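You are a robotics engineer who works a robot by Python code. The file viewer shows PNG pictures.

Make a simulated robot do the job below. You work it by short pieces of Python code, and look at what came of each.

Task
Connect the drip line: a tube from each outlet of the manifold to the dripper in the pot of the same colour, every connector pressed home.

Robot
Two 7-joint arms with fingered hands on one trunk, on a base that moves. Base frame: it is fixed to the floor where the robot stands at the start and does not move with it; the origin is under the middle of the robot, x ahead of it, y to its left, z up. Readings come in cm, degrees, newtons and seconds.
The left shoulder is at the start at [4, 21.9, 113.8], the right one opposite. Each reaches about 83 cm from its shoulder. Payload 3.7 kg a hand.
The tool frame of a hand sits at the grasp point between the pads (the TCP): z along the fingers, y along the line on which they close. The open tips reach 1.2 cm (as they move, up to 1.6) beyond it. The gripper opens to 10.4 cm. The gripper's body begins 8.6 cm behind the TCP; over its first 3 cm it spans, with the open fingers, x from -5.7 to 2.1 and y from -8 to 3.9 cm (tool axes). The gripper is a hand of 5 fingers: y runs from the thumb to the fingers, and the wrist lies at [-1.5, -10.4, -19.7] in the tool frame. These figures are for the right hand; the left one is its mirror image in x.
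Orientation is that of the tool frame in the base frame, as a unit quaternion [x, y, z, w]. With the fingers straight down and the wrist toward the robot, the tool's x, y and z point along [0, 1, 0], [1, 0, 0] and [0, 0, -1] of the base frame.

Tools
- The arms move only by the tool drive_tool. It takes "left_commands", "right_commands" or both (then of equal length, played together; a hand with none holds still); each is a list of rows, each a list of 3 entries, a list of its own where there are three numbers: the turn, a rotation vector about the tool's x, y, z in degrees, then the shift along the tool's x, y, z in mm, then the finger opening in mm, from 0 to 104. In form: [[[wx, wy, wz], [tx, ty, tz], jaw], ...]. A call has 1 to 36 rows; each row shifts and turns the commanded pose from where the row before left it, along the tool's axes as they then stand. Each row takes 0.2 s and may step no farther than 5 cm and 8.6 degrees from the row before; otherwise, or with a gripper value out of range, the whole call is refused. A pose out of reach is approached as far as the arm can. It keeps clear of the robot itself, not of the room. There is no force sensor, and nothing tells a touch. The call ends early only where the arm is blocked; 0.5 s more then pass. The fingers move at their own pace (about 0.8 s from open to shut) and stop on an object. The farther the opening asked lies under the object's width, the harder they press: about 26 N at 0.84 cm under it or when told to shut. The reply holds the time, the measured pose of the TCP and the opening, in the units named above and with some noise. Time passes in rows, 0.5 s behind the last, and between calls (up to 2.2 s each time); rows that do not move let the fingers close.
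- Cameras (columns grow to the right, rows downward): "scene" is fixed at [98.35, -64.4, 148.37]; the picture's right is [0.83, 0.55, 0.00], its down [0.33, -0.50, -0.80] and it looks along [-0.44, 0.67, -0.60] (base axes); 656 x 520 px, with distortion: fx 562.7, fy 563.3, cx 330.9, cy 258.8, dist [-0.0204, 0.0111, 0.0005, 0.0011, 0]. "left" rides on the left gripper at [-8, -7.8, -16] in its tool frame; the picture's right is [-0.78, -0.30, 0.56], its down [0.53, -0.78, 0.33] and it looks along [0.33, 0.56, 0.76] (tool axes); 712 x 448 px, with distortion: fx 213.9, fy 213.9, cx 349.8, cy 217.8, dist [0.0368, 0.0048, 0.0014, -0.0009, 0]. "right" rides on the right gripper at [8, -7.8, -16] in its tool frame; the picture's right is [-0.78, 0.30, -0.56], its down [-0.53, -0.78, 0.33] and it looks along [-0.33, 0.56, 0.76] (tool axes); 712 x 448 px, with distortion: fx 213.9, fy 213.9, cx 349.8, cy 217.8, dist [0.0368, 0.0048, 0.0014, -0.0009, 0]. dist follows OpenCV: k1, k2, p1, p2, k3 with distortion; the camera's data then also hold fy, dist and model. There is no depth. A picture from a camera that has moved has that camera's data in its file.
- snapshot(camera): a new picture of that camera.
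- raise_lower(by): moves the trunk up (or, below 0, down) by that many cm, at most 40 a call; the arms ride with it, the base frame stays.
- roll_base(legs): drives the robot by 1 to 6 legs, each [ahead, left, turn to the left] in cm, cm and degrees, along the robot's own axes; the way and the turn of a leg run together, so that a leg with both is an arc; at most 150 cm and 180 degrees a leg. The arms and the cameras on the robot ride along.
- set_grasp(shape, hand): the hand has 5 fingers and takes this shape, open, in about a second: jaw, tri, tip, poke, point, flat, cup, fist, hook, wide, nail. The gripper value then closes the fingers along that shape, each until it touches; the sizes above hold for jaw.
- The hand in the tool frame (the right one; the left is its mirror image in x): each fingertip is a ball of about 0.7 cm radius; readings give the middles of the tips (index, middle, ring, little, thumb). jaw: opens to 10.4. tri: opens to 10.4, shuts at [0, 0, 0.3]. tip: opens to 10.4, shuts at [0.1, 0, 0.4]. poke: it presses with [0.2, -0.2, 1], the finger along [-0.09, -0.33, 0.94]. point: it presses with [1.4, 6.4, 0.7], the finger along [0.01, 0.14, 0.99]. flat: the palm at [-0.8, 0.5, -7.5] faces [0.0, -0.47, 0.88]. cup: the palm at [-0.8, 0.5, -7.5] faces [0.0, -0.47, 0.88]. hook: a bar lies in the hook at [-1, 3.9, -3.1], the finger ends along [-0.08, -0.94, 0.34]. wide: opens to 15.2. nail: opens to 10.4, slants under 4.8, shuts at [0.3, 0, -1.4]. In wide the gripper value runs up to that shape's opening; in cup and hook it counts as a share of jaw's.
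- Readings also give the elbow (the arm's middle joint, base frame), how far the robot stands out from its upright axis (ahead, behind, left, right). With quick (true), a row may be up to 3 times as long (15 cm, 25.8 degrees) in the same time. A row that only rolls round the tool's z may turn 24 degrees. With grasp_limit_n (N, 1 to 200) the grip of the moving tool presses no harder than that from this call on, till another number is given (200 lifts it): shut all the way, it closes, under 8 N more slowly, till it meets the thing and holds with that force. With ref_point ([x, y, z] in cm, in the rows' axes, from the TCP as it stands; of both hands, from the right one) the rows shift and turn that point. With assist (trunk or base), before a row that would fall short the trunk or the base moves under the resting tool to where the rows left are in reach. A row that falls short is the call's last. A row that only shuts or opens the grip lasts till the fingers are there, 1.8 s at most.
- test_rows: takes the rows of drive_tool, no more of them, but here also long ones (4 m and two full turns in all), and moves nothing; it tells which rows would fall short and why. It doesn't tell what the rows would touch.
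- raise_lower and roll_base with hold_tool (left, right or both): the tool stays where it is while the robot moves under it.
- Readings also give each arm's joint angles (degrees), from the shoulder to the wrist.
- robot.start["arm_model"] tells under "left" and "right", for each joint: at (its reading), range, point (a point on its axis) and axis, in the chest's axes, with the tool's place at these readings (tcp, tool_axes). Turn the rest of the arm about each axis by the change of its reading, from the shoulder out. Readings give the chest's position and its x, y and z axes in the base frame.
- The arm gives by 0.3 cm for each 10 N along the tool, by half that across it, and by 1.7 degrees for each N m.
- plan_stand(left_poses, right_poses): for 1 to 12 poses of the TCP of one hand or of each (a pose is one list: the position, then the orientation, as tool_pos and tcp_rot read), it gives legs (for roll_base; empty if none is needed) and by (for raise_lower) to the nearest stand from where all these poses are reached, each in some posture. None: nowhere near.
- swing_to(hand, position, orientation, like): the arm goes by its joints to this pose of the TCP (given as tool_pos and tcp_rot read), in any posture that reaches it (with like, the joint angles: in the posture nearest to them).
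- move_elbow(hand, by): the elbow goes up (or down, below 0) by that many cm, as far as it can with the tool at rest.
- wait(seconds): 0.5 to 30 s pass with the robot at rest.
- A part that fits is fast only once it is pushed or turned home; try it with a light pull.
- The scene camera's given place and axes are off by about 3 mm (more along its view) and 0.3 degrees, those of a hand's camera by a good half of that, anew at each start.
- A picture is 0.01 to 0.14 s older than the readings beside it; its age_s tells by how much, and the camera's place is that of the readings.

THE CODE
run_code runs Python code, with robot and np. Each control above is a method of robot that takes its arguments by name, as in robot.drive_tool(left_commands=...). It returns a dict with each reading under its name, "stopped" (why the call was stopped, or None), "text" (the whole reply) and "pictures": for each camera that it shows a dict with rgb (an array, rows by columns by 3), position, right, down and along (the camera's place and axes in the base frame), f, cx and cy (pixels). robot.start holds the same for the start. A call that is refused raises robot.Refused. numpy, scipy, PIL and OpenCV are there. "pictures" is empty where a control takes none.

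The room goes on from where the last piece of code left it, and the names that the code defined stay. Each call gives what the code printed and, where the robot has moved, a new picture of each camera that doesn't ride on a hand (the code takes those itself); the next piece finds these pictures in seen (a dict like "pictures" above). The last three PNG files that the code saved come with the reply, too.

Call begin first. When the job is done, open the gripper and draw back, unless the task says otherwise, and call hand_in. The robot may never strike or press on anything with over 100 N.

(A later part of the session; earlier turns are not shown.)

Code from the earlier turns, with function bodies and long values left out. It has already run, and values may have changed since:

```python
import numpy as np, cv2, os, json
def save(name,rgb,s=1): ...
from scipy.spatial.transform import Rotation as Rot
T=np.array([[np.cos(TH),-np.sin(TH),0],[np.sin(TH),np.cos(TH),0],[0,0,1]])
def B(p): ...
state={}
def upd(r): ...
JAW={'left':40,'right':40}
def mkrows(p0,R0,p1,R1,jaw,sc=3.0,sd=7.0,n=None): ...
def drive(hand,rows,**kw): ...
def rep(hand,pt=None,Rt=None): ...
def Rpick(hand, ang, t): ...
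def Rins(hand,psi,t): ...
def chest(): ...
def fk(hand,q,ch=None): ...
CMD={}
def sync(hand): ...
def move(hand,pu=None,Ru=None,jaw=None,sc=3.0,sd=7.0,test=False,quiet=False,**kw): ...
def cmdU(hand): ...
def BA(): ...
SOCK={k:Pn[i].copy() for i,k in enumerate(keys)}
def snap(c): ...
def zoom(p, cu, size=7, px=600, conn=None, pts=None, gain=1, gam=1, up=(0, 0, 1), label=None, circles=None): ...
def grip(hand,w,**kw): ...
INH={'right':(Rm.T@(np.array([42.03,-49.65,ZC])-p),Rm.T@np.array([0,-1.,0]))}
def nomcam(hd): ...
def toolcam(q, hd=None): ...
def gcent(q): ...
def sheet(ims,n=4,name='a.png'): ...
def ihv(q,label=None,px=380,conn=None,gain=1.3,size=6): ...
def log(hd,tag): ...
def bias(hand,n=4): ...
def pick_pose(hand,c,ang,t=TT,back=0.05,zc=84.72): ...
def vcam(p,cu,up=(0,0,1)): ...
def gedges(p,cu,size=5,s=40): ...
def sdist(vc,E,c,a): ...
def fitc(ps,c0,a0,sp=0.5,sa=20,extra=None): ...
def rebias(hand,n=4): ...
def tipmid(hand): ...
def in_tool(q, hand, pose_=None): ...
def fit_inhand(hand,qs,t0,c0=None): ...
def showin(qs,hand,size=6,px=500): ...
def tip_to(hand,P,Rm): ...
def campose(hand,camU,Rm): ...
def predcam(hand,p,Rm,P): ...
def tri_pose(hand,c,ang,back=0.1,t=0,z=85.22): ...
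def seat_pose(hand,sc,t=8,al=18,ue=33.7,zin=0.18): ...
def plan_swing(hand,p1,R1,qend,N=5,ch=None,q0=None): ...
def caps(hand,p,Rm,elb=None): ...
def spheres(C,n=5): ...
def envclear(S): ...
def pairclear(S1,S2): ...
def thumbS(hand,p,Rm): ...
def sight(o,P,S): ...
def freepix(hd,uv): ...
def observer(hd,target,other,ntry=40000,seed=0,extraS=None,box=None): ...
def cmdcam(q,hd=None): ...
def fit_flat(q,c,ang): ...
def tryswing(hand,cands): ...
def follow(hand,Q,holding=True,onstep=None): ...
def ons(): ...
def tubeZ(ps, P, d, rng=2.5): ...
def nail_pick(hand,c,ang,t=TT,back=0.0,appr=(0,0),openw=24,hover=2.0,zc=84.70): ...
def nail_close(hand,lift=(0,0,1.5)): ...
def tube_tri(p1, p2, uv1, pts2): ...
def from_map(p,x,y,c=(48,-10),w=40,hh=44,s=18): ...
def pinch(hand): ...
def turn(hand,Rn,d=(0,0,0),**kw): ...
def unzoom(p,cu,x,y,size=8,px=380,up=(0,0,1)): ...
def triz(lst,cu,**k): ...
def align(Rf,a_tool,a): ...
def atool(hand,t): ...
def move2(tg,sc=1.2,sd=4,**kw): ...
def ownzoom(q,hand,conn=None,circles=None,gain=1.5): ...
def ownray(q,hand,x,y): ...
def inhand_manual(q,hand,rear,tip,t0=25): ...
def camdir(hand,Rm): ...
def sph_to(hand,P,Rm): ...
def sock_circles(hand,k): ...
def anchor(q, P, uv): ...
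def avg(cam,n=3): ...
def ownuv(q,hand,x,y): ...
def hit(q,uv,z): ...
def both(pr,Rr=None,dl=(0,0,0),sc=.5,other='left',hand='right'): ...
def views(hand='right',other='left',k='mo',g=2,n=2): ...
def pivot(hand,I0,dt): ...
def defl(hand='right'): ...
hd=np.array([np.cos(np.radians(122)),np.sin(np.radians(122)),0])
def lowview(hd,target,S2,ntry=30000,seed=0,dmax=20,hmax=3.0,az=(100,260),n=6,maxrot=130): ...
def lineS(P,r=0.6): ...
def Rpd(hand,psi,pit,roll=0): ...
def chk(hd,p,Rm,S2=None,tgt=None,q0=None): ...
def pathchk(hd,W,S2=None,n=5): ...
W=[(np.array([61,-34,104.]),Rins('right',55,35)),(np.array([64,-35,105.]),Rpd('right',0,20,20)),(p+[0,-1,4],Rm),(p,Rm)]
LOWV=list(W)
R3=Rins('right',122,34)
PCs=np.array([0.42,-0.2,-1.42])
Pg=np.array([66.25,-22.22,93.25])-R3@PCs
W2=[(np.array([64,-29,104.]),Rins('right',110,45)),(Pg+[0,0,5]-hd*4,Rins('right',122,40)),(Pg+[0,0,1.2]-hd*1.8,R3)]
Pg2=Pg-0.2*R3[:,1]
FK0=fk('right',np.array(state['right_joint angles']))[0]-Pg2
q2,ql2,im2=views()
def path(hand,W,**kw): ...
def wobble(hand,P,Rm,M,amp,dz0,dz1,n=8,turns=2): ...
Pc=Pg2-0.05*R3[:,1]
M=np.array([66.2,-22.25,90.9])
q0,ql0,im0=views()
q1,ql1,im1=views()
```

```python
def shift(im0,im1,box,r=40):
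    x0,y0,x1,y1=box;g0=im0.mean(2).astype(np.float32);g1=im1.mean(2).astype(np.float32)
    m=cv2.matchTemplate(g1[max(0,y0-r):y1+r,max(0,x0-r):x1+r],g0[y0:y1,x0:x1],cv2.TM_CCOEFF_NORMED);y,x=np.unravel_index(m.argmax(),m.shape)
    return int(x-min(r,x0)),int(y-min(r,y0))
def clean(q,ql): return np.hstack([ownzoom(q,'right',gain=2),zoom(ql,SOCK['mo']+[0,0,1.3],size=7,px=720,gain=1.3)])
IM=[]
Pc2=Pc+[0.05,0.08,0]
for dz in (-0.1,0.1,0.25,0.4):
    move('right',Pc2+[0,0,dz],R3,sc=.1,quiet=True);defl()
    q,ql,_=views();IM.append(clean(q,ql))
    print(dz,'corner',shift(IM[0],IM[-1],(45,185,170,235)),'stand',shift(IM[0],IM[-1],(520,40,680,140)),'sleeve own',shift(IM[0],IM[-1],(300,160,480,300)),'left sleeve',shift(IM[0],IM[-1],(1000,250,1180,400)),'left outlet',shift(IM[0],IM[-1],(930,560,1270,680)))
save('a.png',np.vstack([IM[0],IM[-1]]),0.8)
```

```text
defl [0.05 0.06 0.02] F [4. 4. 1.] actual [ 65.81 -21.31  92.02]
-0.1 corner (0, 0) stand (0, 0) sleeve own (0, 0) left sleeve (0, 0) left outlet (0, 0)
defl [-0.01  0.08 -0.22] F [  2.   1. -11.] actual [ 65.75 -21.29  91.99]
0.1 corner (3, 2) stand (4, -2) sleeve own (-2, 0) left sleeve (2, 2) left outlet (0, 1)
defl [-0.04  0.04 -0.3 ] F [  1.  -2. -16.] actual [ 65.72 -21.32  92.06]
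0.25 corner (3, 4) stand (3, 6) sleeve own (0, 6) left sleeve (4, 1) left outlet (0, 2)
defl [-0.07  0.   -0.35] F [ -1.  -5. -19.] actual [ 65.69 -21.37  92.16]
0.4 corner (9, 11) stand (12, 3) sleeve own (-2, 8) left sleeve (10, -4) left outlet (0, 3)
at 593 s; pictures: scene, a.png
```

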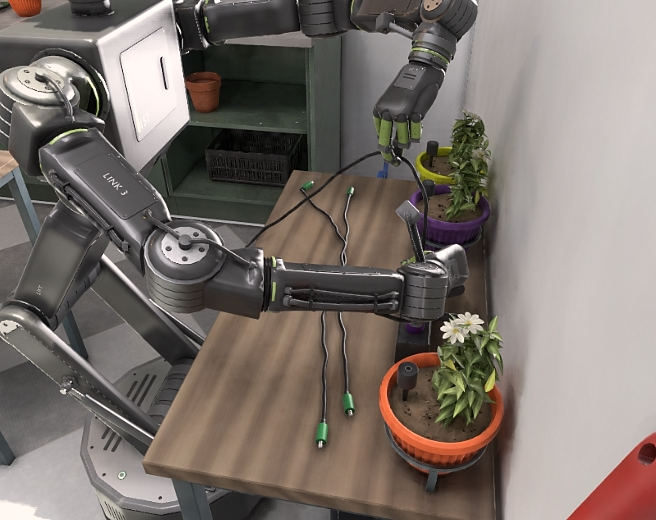

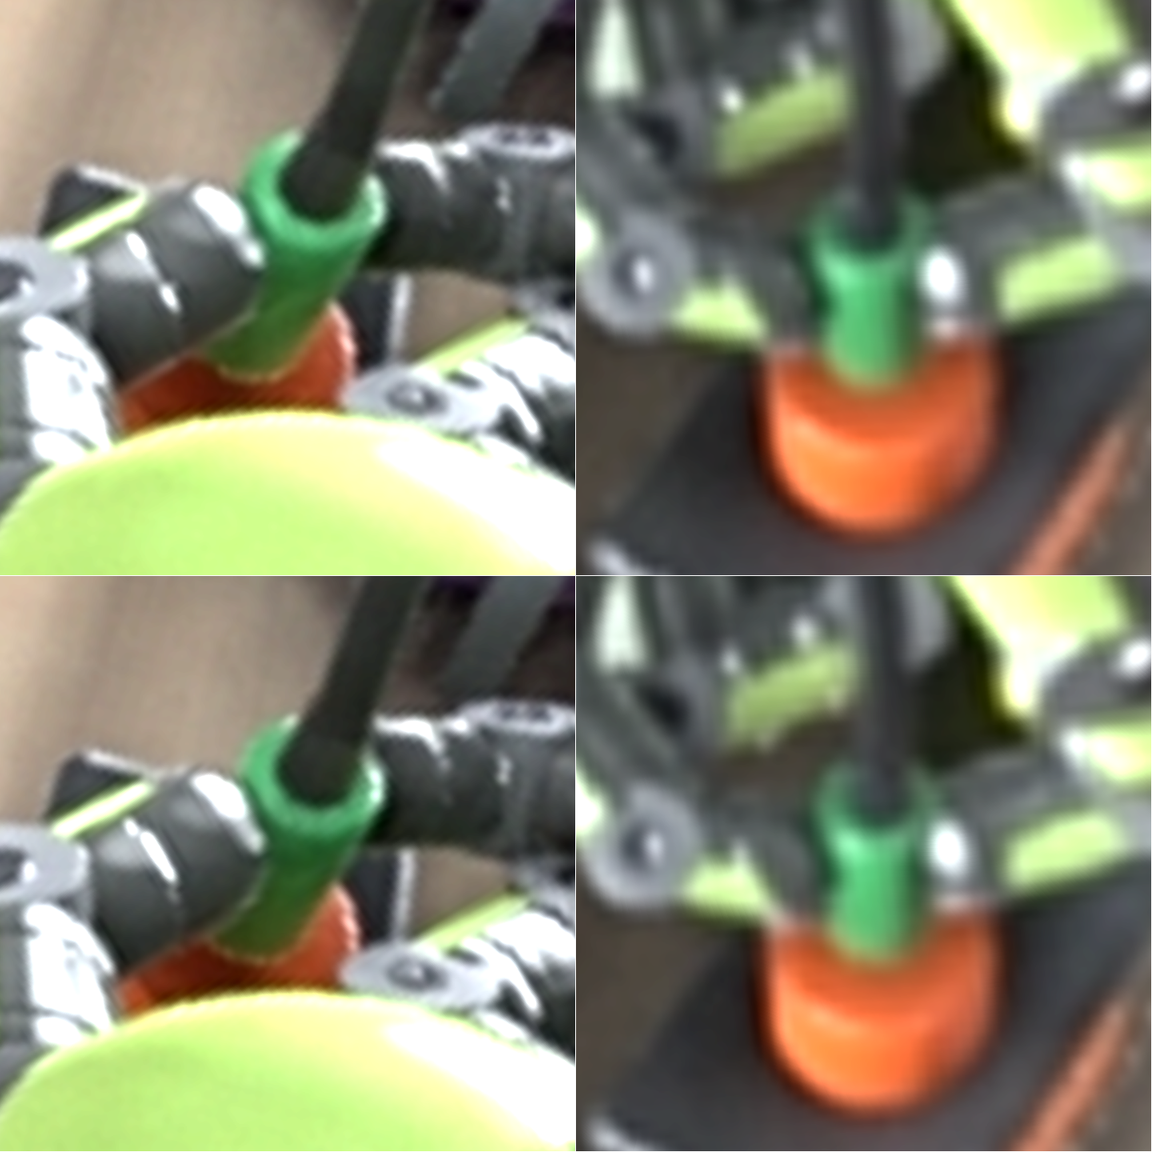

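```python
Pc3=Pc+[0.0,0.02,0]
for dz in (-0.1,-0.4,-0.7,-0.9,-1.05):
    move('right',Pc3+[0,0,dz],R3,sc=.1,quiet=True);d=defl()
    q,ql,_=views();IM.append(clean(q,ql))
    print(dz,'corner',shift(IM[0],IM[-1],(45,185,170,235)),'sleeve own',shift(IM[0],IM[-1],(300,160,480,300)),'left sleeve',shift(IM[0],IM[-1],(1000,250,1180,400)),'left outlet',shift(IM[0],IM[-1],(930,560,1270,680)),state['right_width'])
    if d[2]>0.85: break
move('right',cmdU('right')[0]+[0,0,d[2]-0.1],R3,sc=.2,quiet=True);defl()
save('a.png',np.vstack([IM[0],IM[-1]]),0.8)
```

```text
defl [0.04 0.11 0.29] F [ 1. 10. 18.] actual [ 65.75 -21.32  92.3 ]
-0.1 corner (8, 16) sleeve own (0, 6) left sleeve (7, -10) left outlet (1, -1) 0.58
defl [0.01 0.2  0.51] F [-2. 17. 31.] actual [ 65.71 -21.23  92.22]
-0.4 corner (5, 12) sleeve own (0, 2) left sleeve (4, -7) left outlet (-1, -2) 0.63
defl [0.06 0.12 0.6 ] F [ 0. 15. 35.] actual [ 65.77 -21.31  92.01]
-0.7 corner (0, 3) sleeve own (3, -1) left sleeve (-3, -2) left outlet (-3, -3) 0.67
defl [0.08 0.19 0.72] F [ 1. 20. 43.] actual [ 65.78 -21.23  91.93]
-0.9 corner (-3, 1) sleeve own (5, -3) left sleeve (-9, 1) left outlet (-3, -3) 0.67
defl [0.04 0.17 0.57] F [-1. 17. 34.] actual [ 65.75 -21.26  91.63]
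-1.05 corner (4, -18) sleeve own (5, -3) left sleeve (-5, 14) left outlet (-3, -3) 0.69
defl [-0.01  0.25  0.17] F [ 1. 15. 13.] actual [ 65.7  -21.18  91.7 ]
at 598 s; pictures: scene, a.png
```

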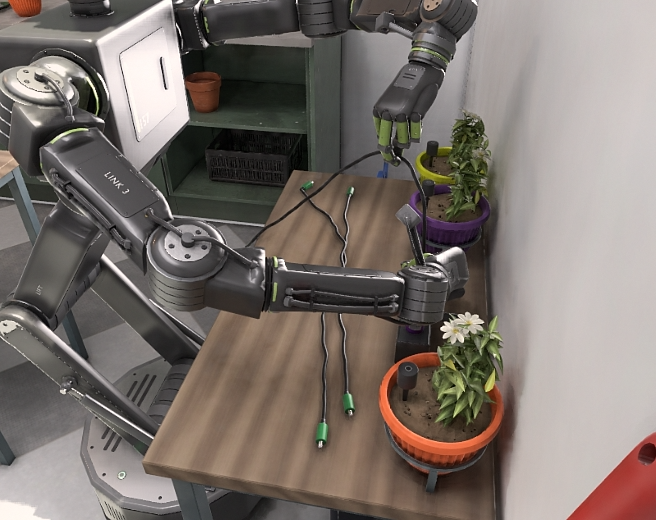

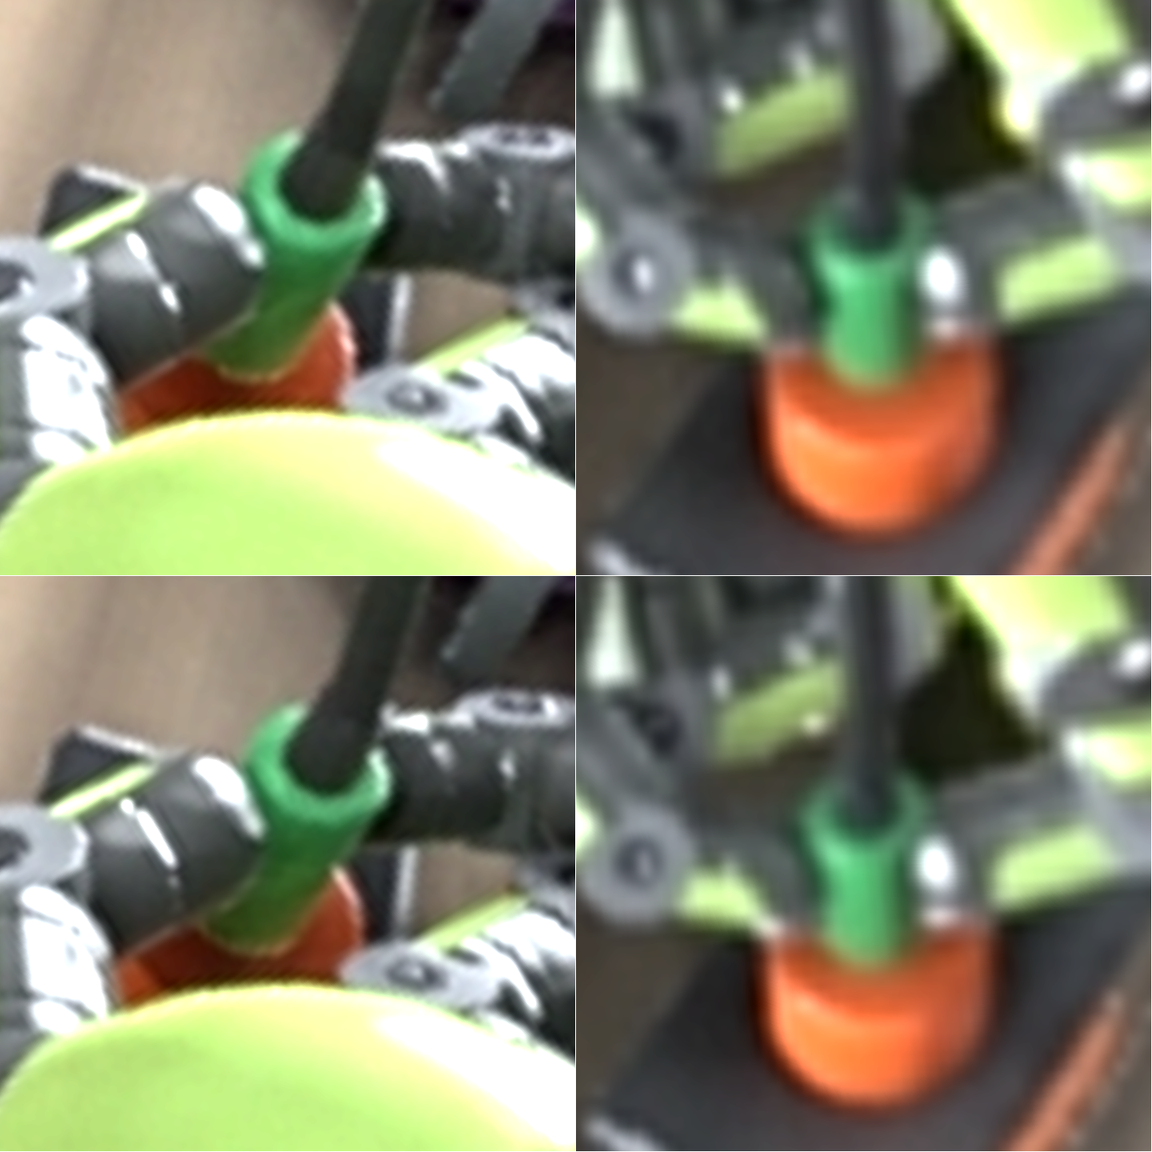

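```python
for dz in (-1.05,-1.2,-1.35,-1.5):
    move('right',Pc3+[0,0,dz],R3,sc=.1,quiet=True);d=defl()
    q,ql,_=views();IM.append(clean(q,ql))
    print(dz,'corner',shift(IM[0],IM[-1],(45,185,170,235)),'sleeve own',shift(IM[0],IM[-1],(300,160,480,300)),'left sleeve',shift(IM[0],IM[-1],(1000,250,1180,400)),'left outlet',shift(IM[0],IM[-1],(930,560,1270,680)),state['right_width'])
    if d[2]>0.88: break
move('right',cmdU('right')[0]+[0,0,d[2]-0.1],R3,sc=.2,quiet=True);defl()
save('a.png',np.vstack([IM[0],IM[-1]]),0.8)
```

```text
defl [0.08 0.2  0.5 ] F [ 3. 17. 30.] actual [ 65.79 -21.23  91.56]
-1.05 corner (5, -18) sleeve own (5, 0) left sleeve (-3, 14) left outlet (-1, -2) 0.67
defl [0.15 0.14 0.59] F [ 6. 17. 34.] actual [ 65.86 -21.29  91.5 ]
-1.2 corner (7, -25) sleeve own (5, -2) left sleeve (-2, 18) left outlet (0, -3) 0.67
defl [0.02 0.33 0.86] F [-2. 28. 53.] actual [ 65.73 -21.1   91.62]
-1.35 corner (8, -23) sleeve own (5, -4) left sleeve (-7, 21) left outlet (-2, -3) 0.68
defl [0.02 0.27 1.  ] F [-4. 27. 60.] actual [ 65.73 -21.16  91.61]
-1.5 corner (7, -24) sleeve own (5, -6) left sleeve (-6, 21) left outlet (-4, -6) 0.68
defl [ 0.02  0.06 -0.02] F [ 2.  3. -0.] actual [ 65.72 -21.37  91.49]
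at 602 s; pictures: scene, a.png
```

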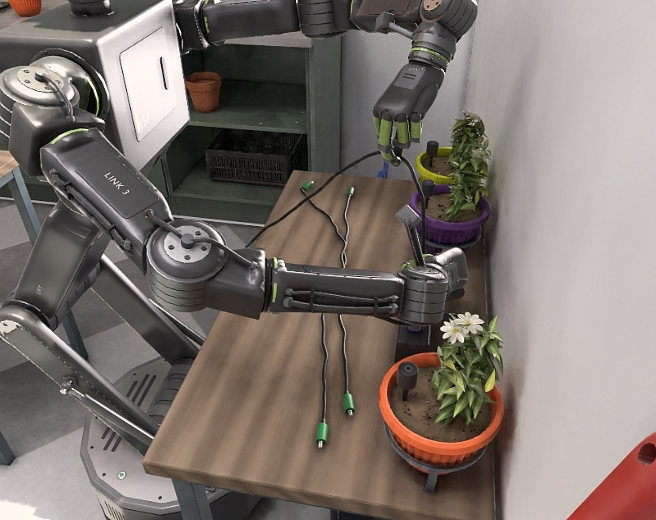

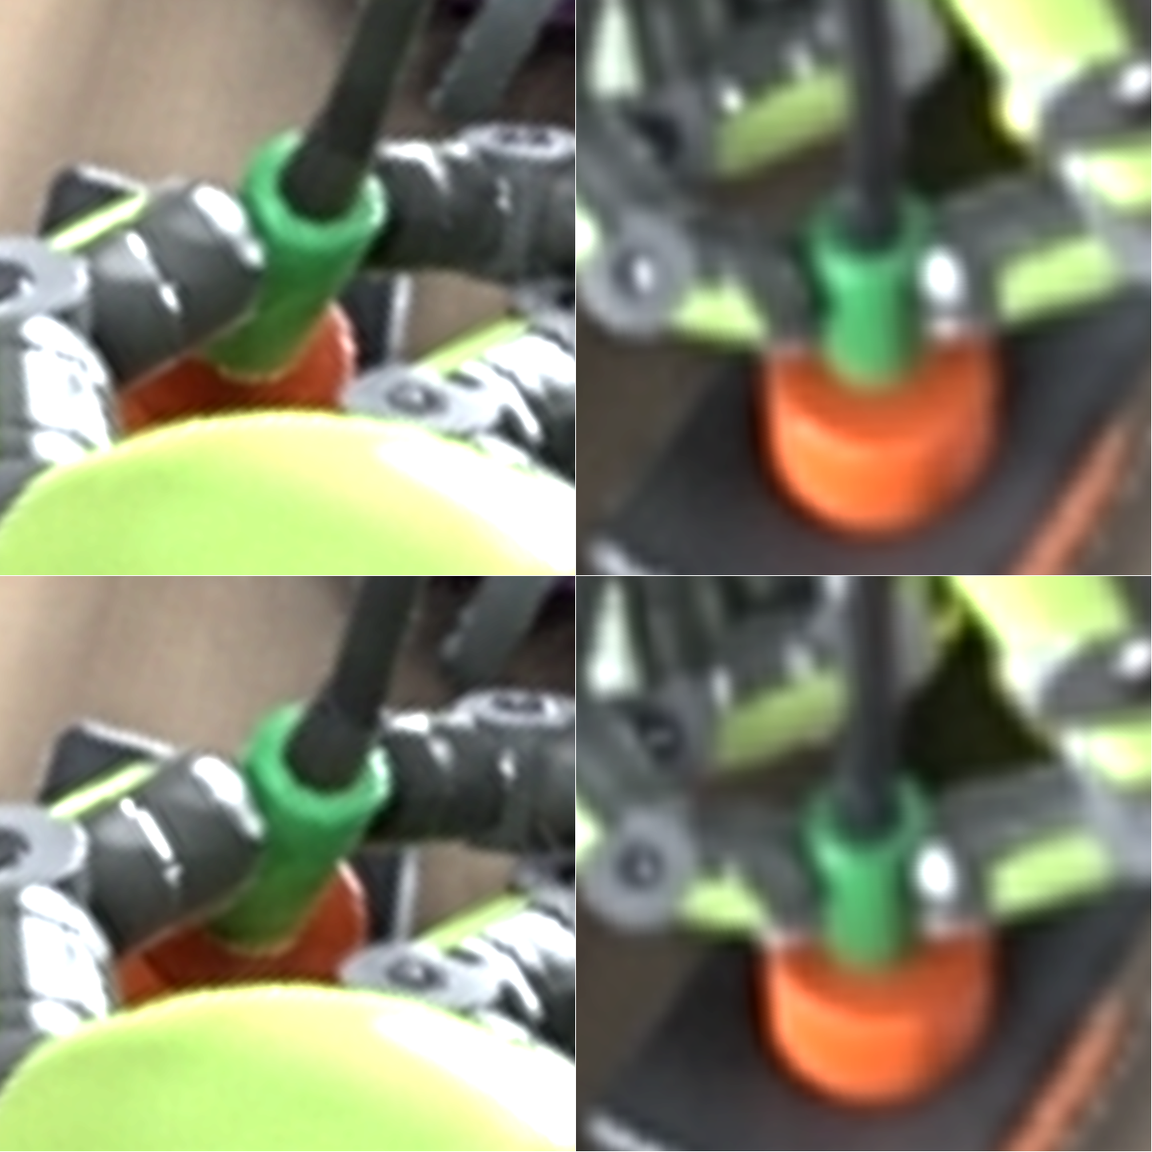

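```python
grip('right',32)
Pn=cmdU('right')[0]
move('right',Pn+[0,0,1.5]-hd*1.8,R3,sc=.7,quiet=True)
move('right',Pn+[0,0,5.5]-hd*4,Rins('right',122,40),sc=1.5,quiet=True)
move('right',[64,-29,104],Rins('right',110,45),sc=2,quiet=True)
for p_,R_ in LOWV: move('right',p_,R_,sc=3,quiet=True)
rep('right')
q2=avg('right',3)
c=SOCK['mo']+[0,0,1.3];a=np.array([0,0,-1.])
save('a.png',np.hstack([zoom(q2,c,size=6,px=600,gain=1.5,conn=(c,a),circles=[(SOCK['mo'],a,1.35)]),zoom(q2,c,size=6,px=600,gain=1.5)]))
```

```text
right w 3.22 [[0.16, 2.29, -1.37], [-0.88, -0.37, -4.83], [0.18, -2.56, -1.51]]
right U=[ 65.57 -33.26  99.91] w=3.23 q=[65.1, 43.0, -107.0, 105.6, -54.4, -92.8, 90.1] elb=[ 34.49 -54.14 108.4 ]
at 616 s; pictures: scene, a.png
```

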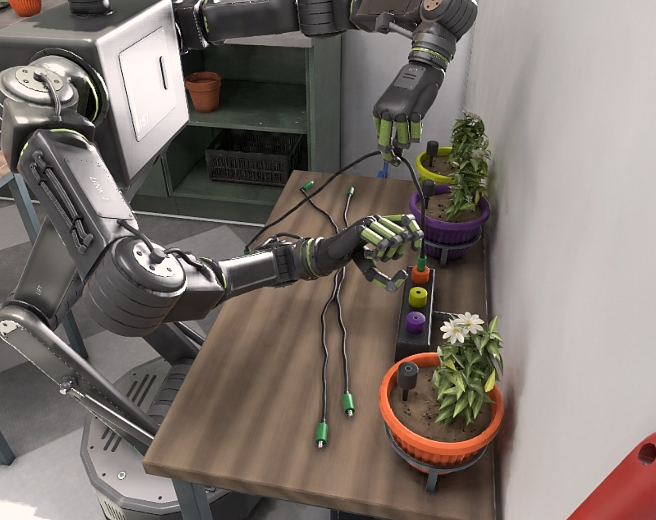

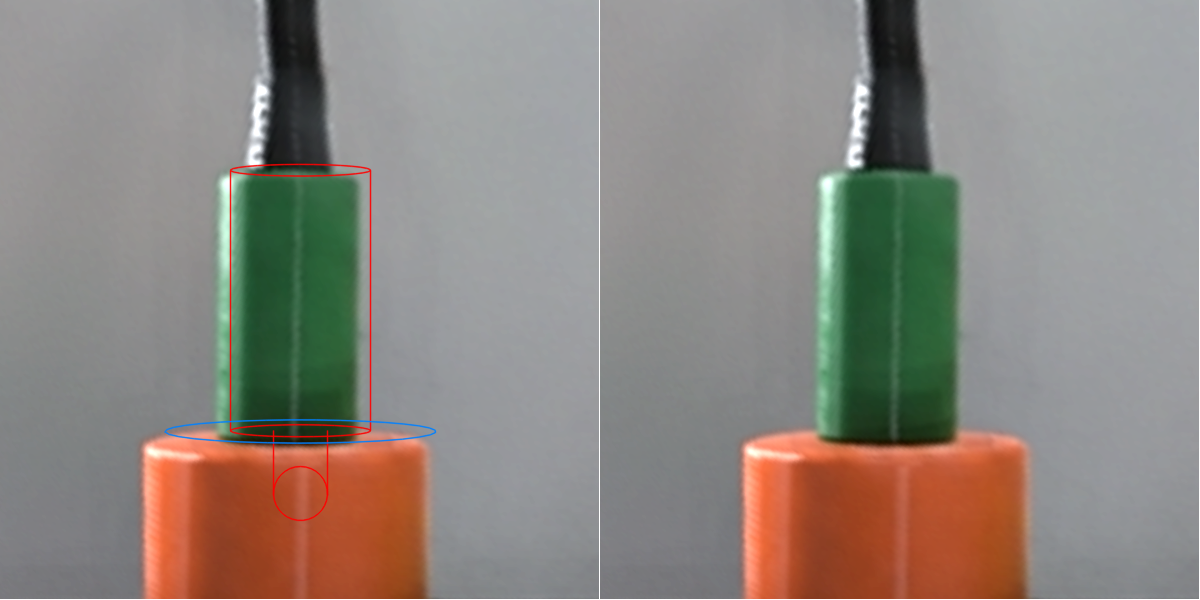

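```python
for p_,R_ in LOWV[2:0:-1]: move('right',p_,R_,sc=3,quiet=True)
move('right',[58,-42,112],Rpd('right',0,50,20),sc=3)
qs=snap('scene');qr=snap('right');ql=snap('left')
save('a.png',qs['rgb'],2);save('b.png',np.vstack([ql['rgb'],qr['rgb']]),1.5)
print(state['stands out'],state['robot x, y, heading'],state['trunk travel left (down, up)'],chest()[0])
```

```text
right U=[ 58.15 -42.24 111.94] w=3.23 q=[84.0, 77.8, -80.8, 137.9, 17.4, -73.9, 95.6] elb=[ 20.82 -64.17 119.26] err=[ 0.15 -0.24 -0.06] [ 0.1  -0.   -0.12]
[63.9, 32.0, 28.2, 59.3] [11.8, -7.63, 23.3] [-43.1, 4.0] [  8.52 -12.07 119.54]
at 621 s; pictures: scene, a.png, b.png
```

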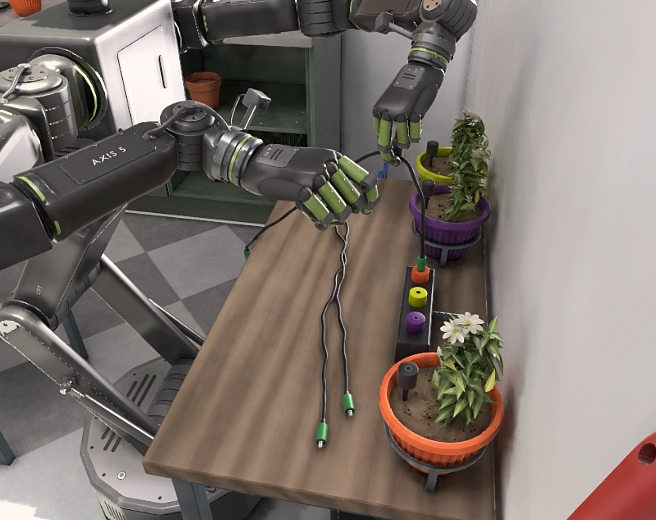

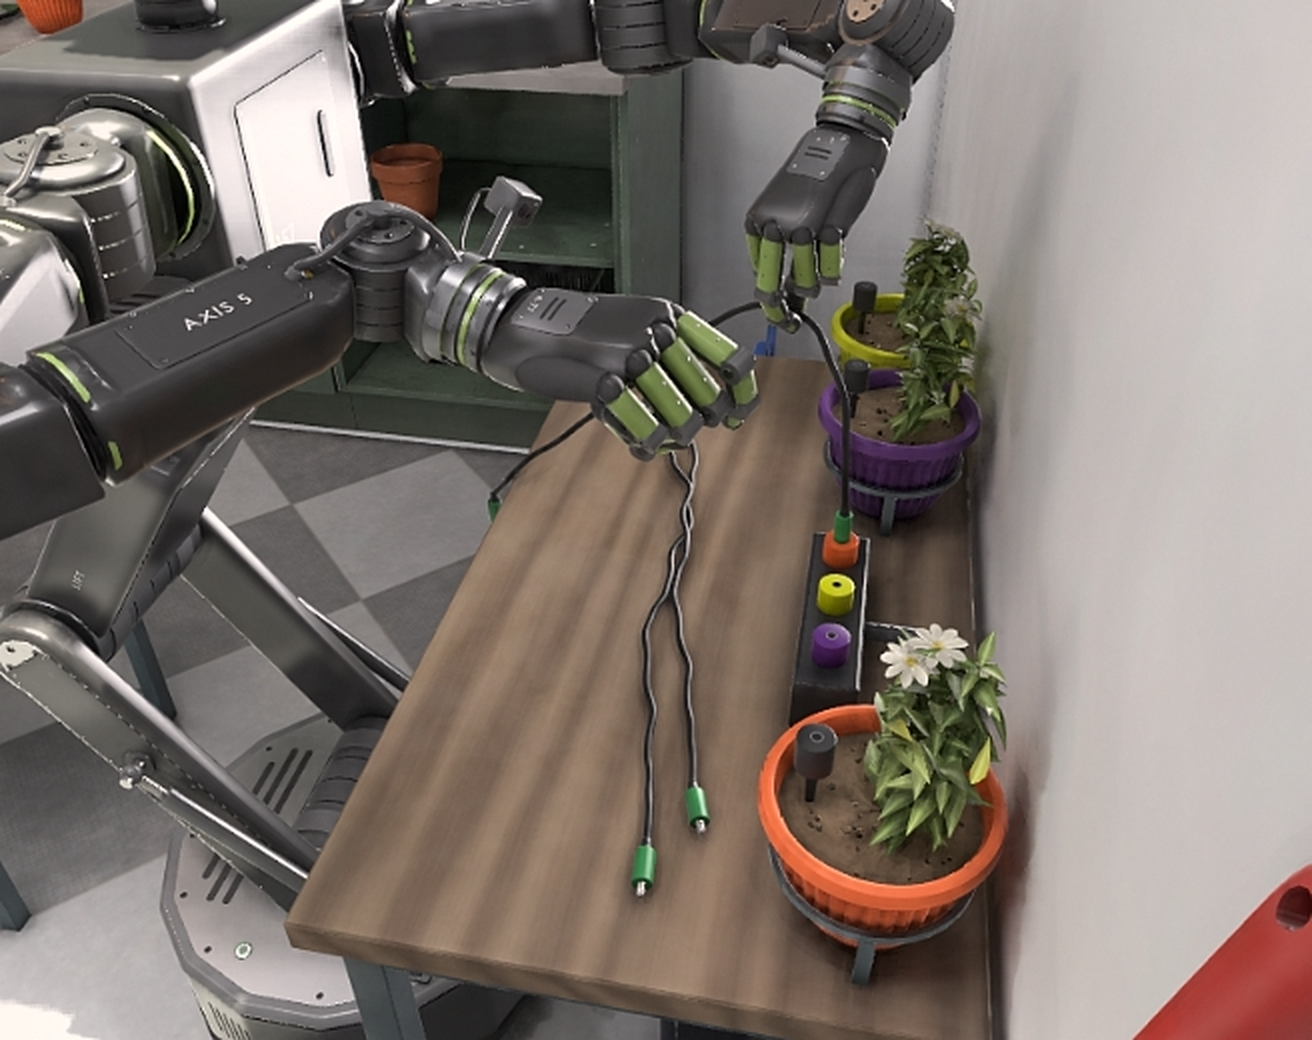

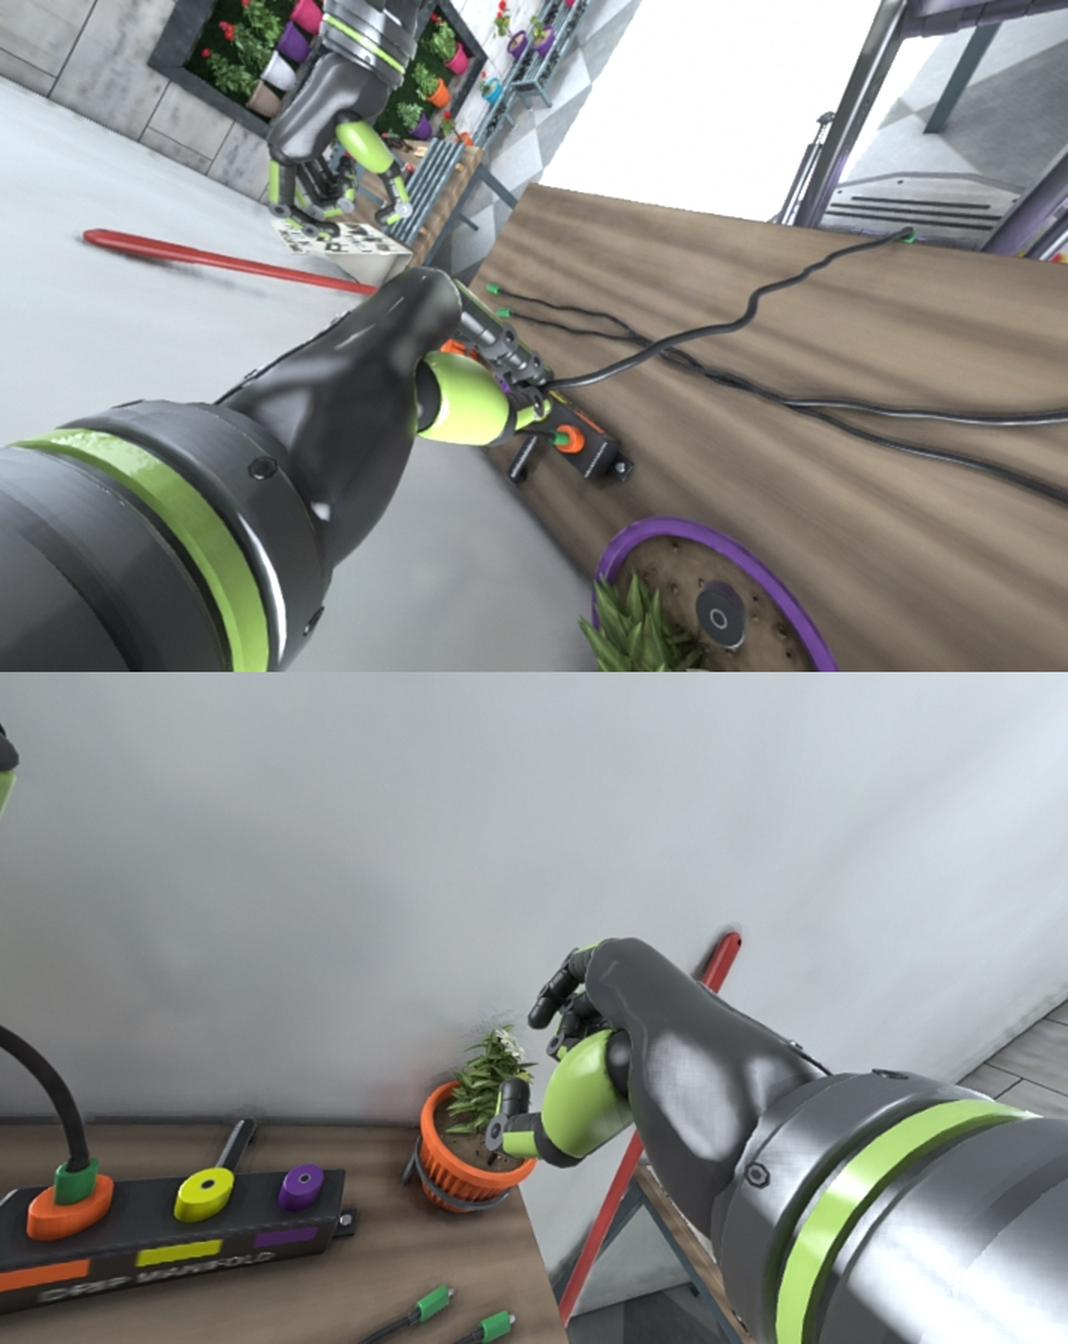

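```python
pl,Rl=cmdU('left')
move('left',[54.5,-16,103.5],Rpick('left',-20,2),sc=1.5)
grip('left',45,grasp_limit_n=200)
move('left',[53,-15,114],Rpick('left',10,2),sc=2)
qs=snap('scene');ql=cmdcam(snap('left'));qr=cmdcam(snap('right'))
save('a.png',qs['rgb'],2);save('b.png',np.vstack([ql['rgb'],qr['rgb']]),1.5)
```

```text
left U=[ 54.6  -16.13 103.33] w=0.01 q=[92.4, 18.0, -87.4, 79.2, 119.5, -68.5, -54.3] elb=[ 42.97  18.18 121.21] err=[ 0.1  -0.13 -0.17] [-0.18  0.   -0.02]
left w 4.35 [[-0.74, 3.01, 0.34], [0.95, 2.87, 0.38], [0.02, -3.09, 0.33]]
left U=[ 53.23 -15.03 114.11] w=4.35 q=[110.2, 24.9, -89.3, 92.3, 114.6, -61.8, -12.8] elb=[ 39.53  21.68 128.99] err=[ 0.23 -0.03  0.11] [0.12 0.07 0.25]
at 626 s; pictures: scene, a.png, b.png
```

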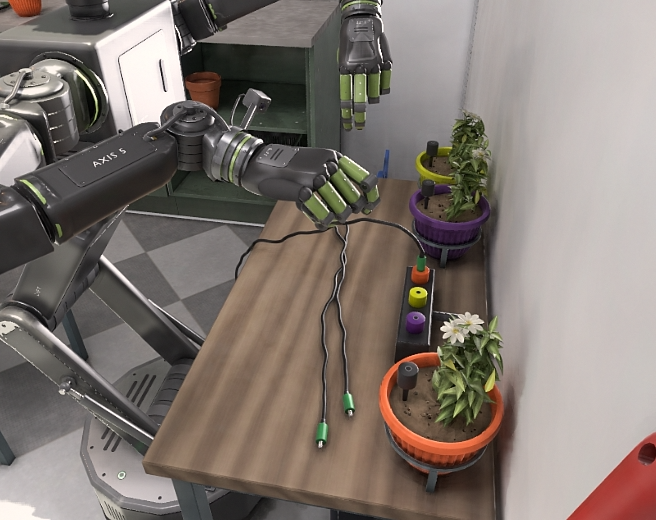

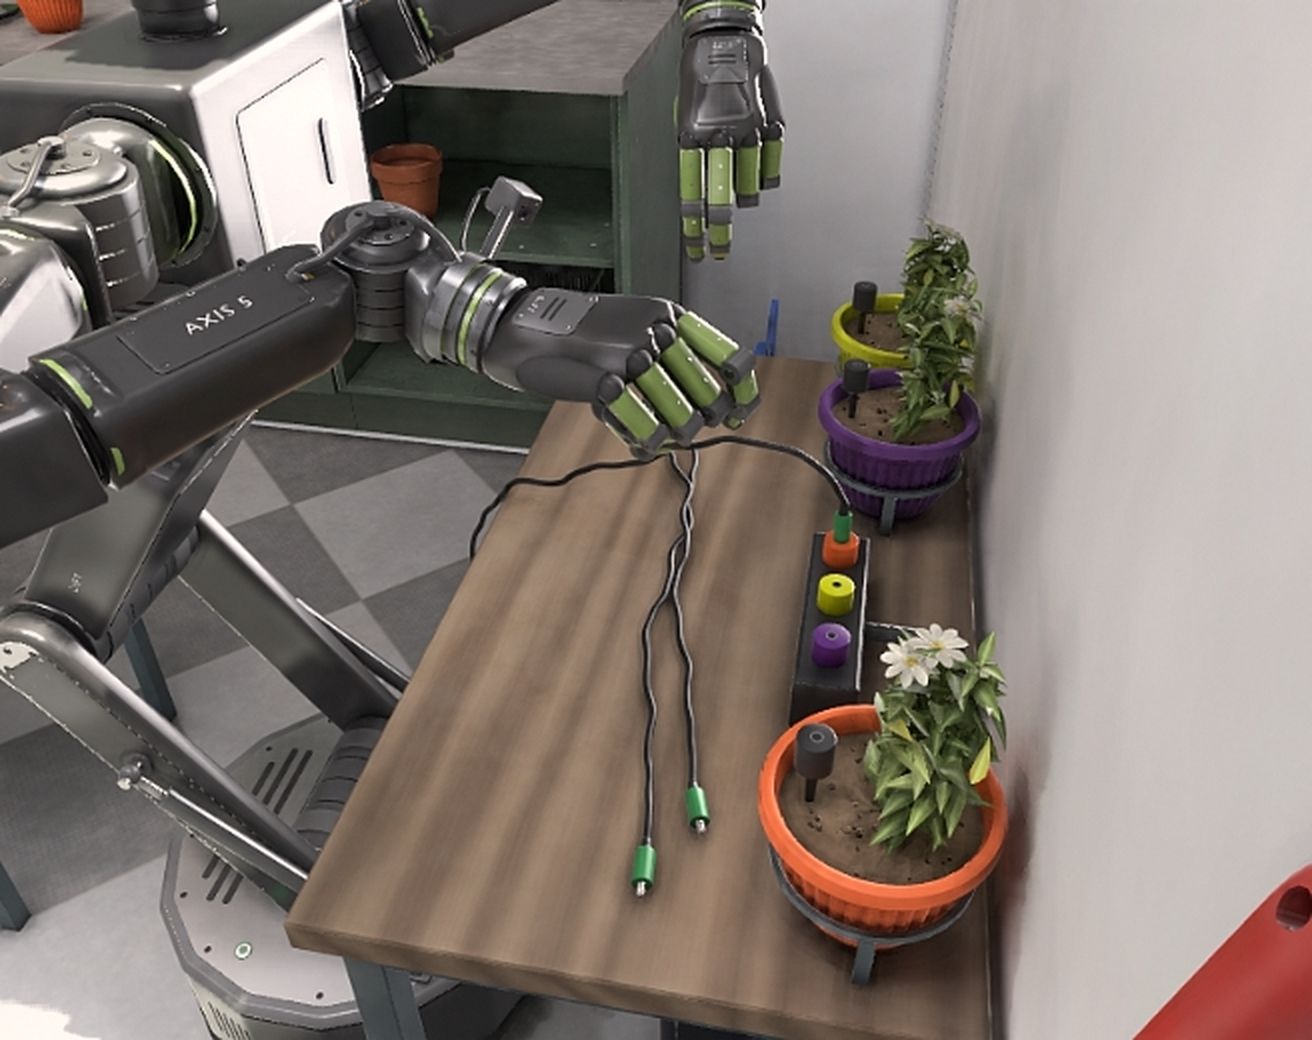

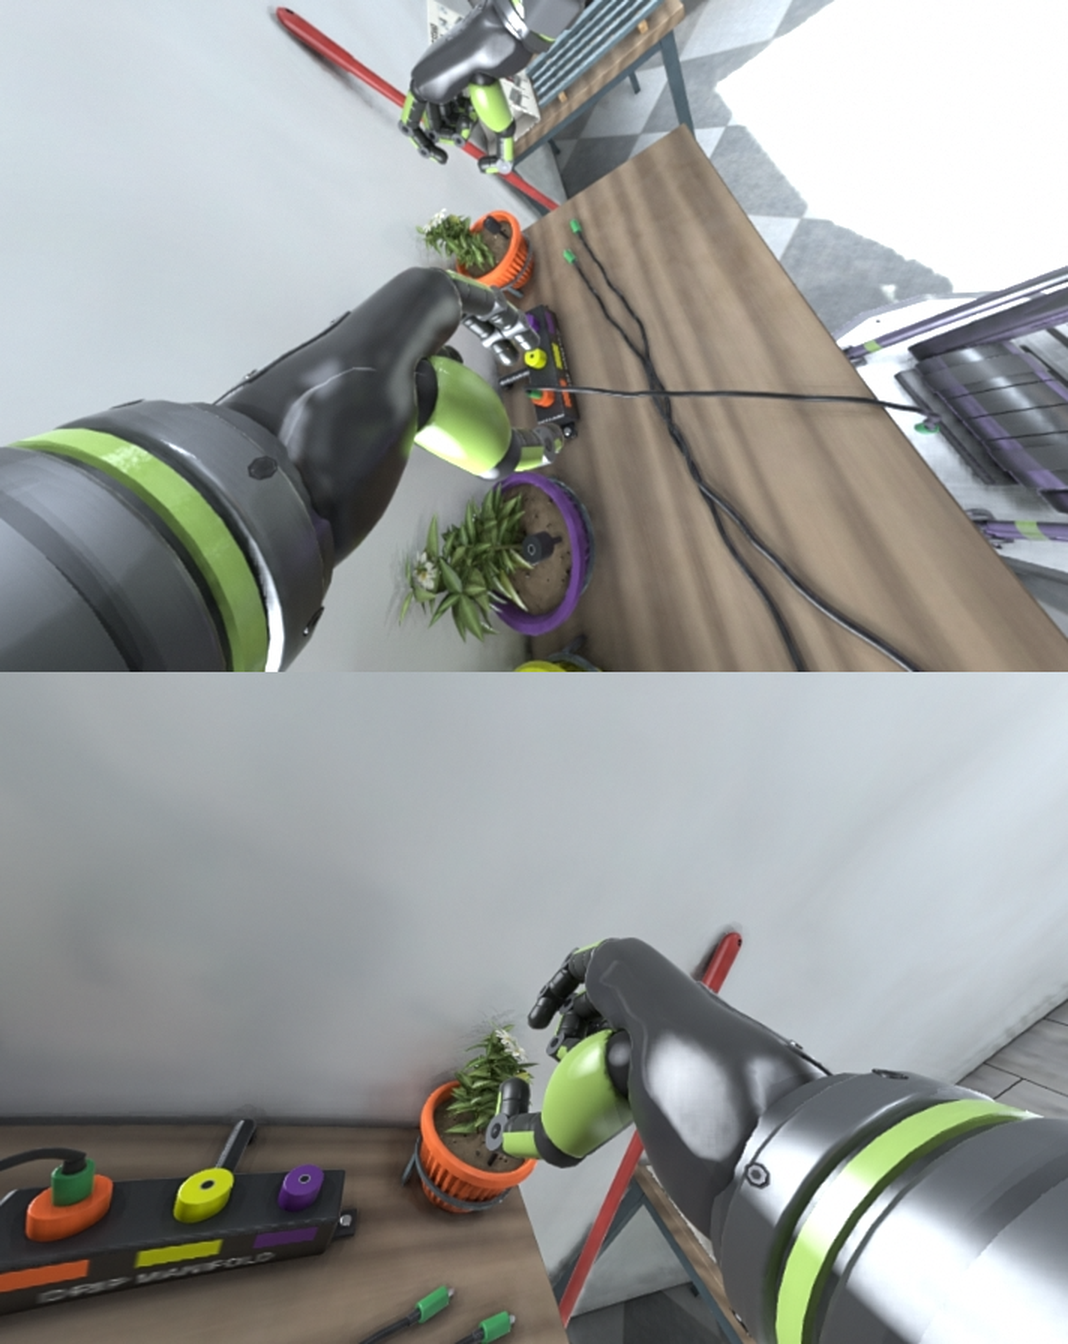

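```python
sp=np.array([[843,513],[830,485],[800,458],[765,443],[735,439],[700,447],[660,459],[620,464],[590,467],[565,480],[540,483],[515,481],[497,497],[480,520],[473,545]])/2
lp=np.array([[540,391],[570,390],[620,394],[660,393],[700,393],[750,395],[800,397],[850,401],[885,404],[915,409],[928,412]])/1.5
PT=[]
for uv in sp:
    X,e=tube_tri(qs,ql,uv,lp);PT.append(X)
    L=sum(np.linalg.norm(a_-b_) for a_,b_ in zip(PT[1:],PT[:-1]));print(X,e,'L=%.1f'%L)
```

```text
[ 65.59 -21.95  92.79] 0.85 L=0.0
[ 64.32 -21.18  94.93] 0.82 L=2.6
[ 62.26 -20.45  97.19] 0.15 L=5.7
[ 59.42 -19.58  97.84] 0.03 L=8.8
[ 56.86 -18.78  97.43] 0.04 L=11.5
[ 53.68 -17.72  95.55] 0.05 L=15.3
[ 50.09 -17.05  93.46] 0.03 L=19.5
[ 46.27 -16.12  91.86] 0.04 L=23.8
[ 43.32 -15.3   90.63] 0.02 L=27.1
[ 40.71 -14.74  88.48] 0.02 L=30.5
[ 37.95 -13.91  87.22] 0.01 L=33.7
[ 35.15 -12.91  86.42] 0.01 L=36.7
[ 32.95 -12.4   83.88] 0.01 L=40.1
[ 30.64 -11.78  80.3 ] 0.0 L=44.5
[ 29.56 -11.82  76.97] 0.0 L=48.0
at 626 s; pictures: none, as the robot has not moved
```

```python
Pt=np.array([38.3,-14.0,87.35]);Rl=Rpick('left',-17,15)
Pl=Pt-Rl@[0,-0.1,0.25]
W=[(Pl+[2,0,12],Rl),(Pl+[0,0,3.5],Rl)]
pathchk('left',W)
for p_,R_ in W: move('left',p_,R_,sc=2.5,jaw=25)
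rebias('left',2)
ql=cmdcam(snap('left'));qs=snap('scene')
d=np.array([2.8,-0.9,1.0]);Pt2=tubeZ([ql,qs],Pt,d,rng=1.5);print(Pt2)
save('a.png',np.hstack([zoom(x,Pt2,size=12,px=600,gain=1.3,circles=[(Pt2,d/np.linalg.norm(d),.3)]) for x in (ql,qs)]))
```

```text
[ 40.21 -14.08  99.59] q [ 81.  34. -81. 127.  83. -59. -18.] er 0.00 env 13.0 pair 99.0
[ 38.21 -14.08  91.09] q [ 64.  34. -82. 129.  66. -59. -20.] er 0.00 env 4.5 pair 99.0
6 every row is in reach
left U=[ 40.2  -14.19  99.77] w=2.4 q=[99.2, 33.7, -98.9, 127.9, 88.6, -43.0, -16.6] elb=[ 38.9   26.53 123.09] err=[-0.01 -0.11  0.18] [ 0.03 -0.33 -0.08]
left U=[ 38.41 -14.06  90.89] w=2.4 q=[88.4, 32.0, -107.4, 128.8, 66.6, -38.2, -7.9] elb=[ 39.79  25.26 117.56] err=[ 0.2   0.02 -0.2 ] [ 0.1  -0.12  0.03]
[ 38.25 -14.06  87.42]
at 629 s; pictures: scene, a.png
```

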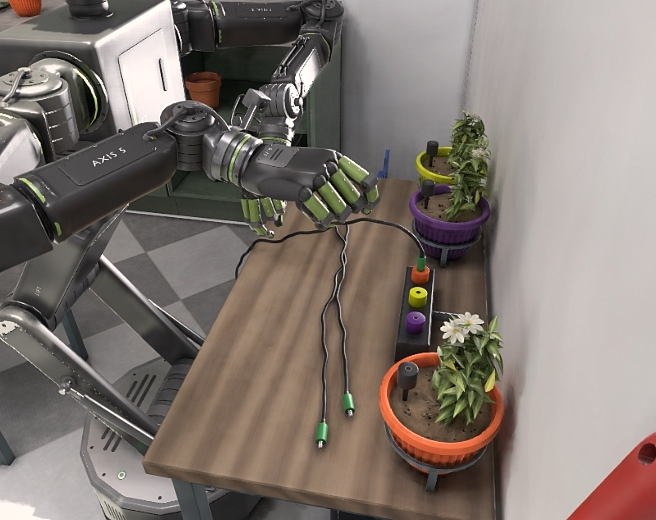

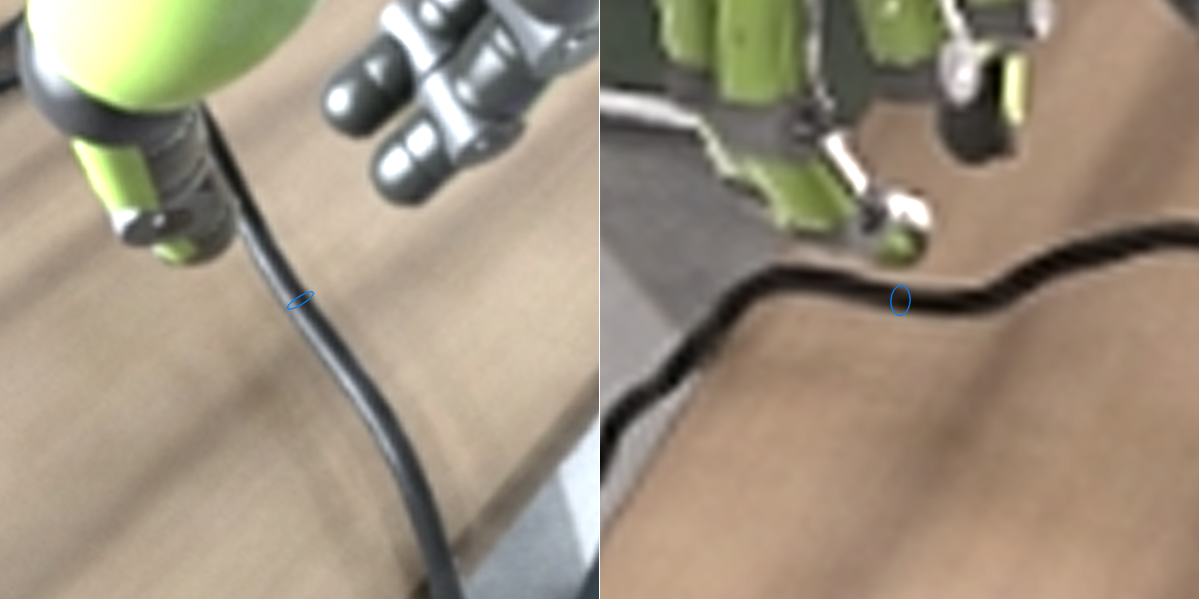

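```python
Pl=Pt2-Rl@[0,-0.1,0.25]
move('left',Pl,Rl,sc=1)
grip('left',0,grasp_limit_n=12);upd(robot.wait(seconds=0.5))
q0=cmdcam(snap('left'))
move('left',Pl+[2,-.5,6],Rpick('left',-17,8),sc=1.5)
q1=cmdcam(snap('left'))
save('a.png',np.hstack([zoom(toolcam(x),[0,0,.3],size=10,px=600,gain=1.3,up=(-1,0,0)) for x in (q0,q1)]))
```

```text
left U=[ 38.27 -14.17  87.57] w=2.4 q=[83.3, 31.6, -109.2, 126.6, 60.6, -37.0, -7.7] elb=[ 39.79  25.28 114.97] err=[ 0.1  -0.03 -0.09] [ 0.1  -0.12  0.03]
left w 0.0 [[-0.97, 0.49, 0.51], [0.83, 0.45, 0.56], [-0.09, -1.15, 0.58]]
left U=[ 40.32 -14.81  93.75] w=0.0 q=[92.8, 29.8, -104.3, 120.8, 90.8, -40.2, -21.7] elb=[ 40.54  24.06 120.  ] err=[ 0.16 -0.17  0.09] [0.16 0.02 0.1 ]
at 634 s; pictures: scene, a.png
```

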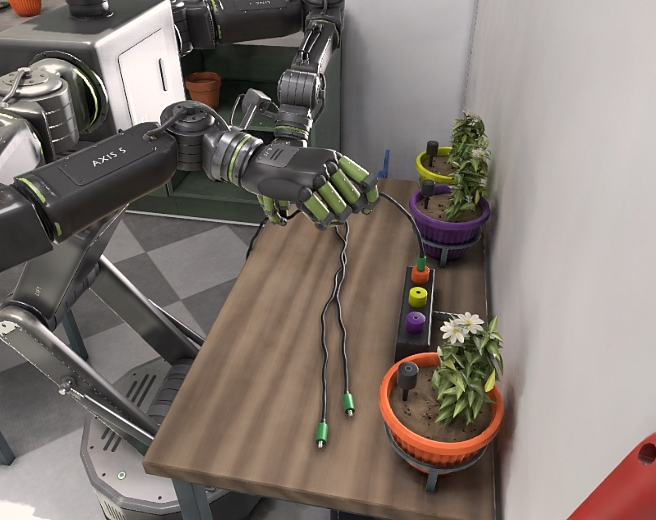

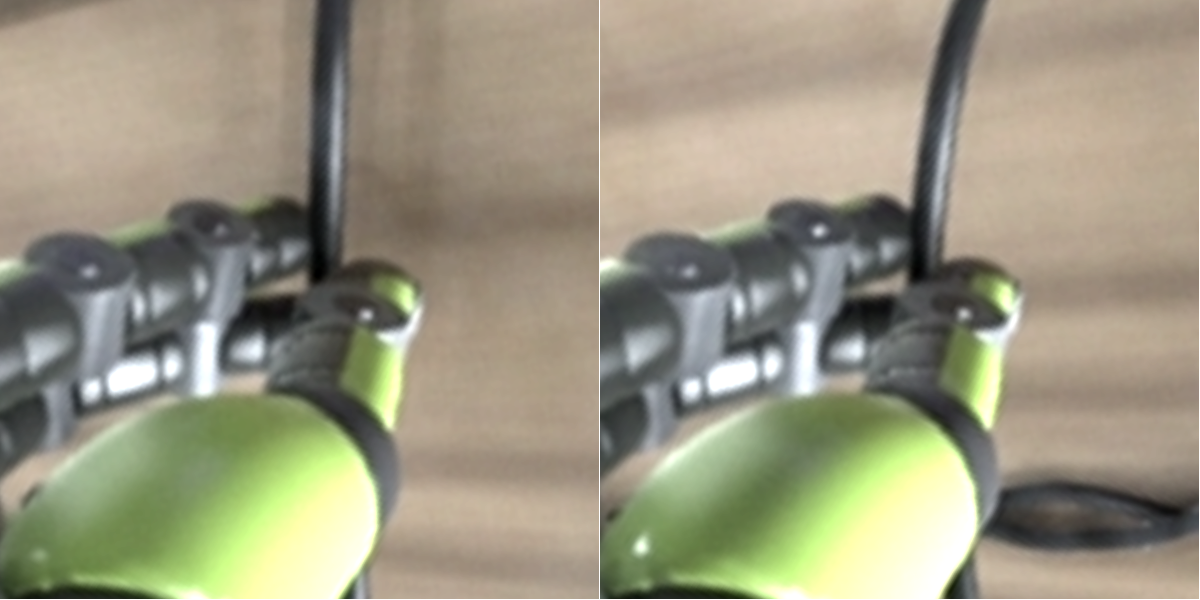

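```python
Wr=[(np.array([54,-58,110.]),Rins('right',35,40))]
pathchk('right',Wr)
Wl=[(np.array([46,-16,108.]),Rpick('left',-17,-5)),(np.array([52,-19,117.5]),Rpick('left',0,-15)),(np.array([55,-28,119.]),Rpick('left',40,-20)),(np.array([58,-33,119.5]),Rpick('left',65,-20))]
pathchk('left',Wl)
chk('left',[65.5,-39,120],Rpick('left',90,-25));chk('left',[65.5,-39,120],Rpick('left',75,-25))
```

```text
[ 54. -58. 110.] q [ 75. 105. -73. 121.  58. -40. 107.] er 0.00 env 7.4 pair 99.0
7 every row is in reach
[ 46. -16. 108.] q [ 89.  20. -73.  94. 114. -77. -31.] er 0.00 env 9.9 pair 99.0
[ 52.  -19.  117.5] q [ 99.  10. -70.  67. 119. -86. -21.] er 0.00 env 14.0 pair 99.0
[ 55. -28. 119.] q [103.   3. -74.  70. 101. -69.  26.] er 0.00 env 14.6 pair 99.0
[ 58.  -33.  119.5] q [109.  -6. -81.  64.  88. -66.  55.] er 0.00 env 13.7 pair 99.0
15 every row is in reach
tcp [ 65.5 -39.  120. ] cam [ 57.7  -39.49 137.88] q [112. -23. -90.  35.  86. -62.  72.] er 1.24 env 7.1 pair 99.0 
tcp [ 65.5 -39.  120. ] cam [ 57.84 -37.45 137.88] q [111. -23. -90.  29.  99. -58.  49.] er 1.13 env 6.7 pair 99.0
at 635 s; pictures: scene
```

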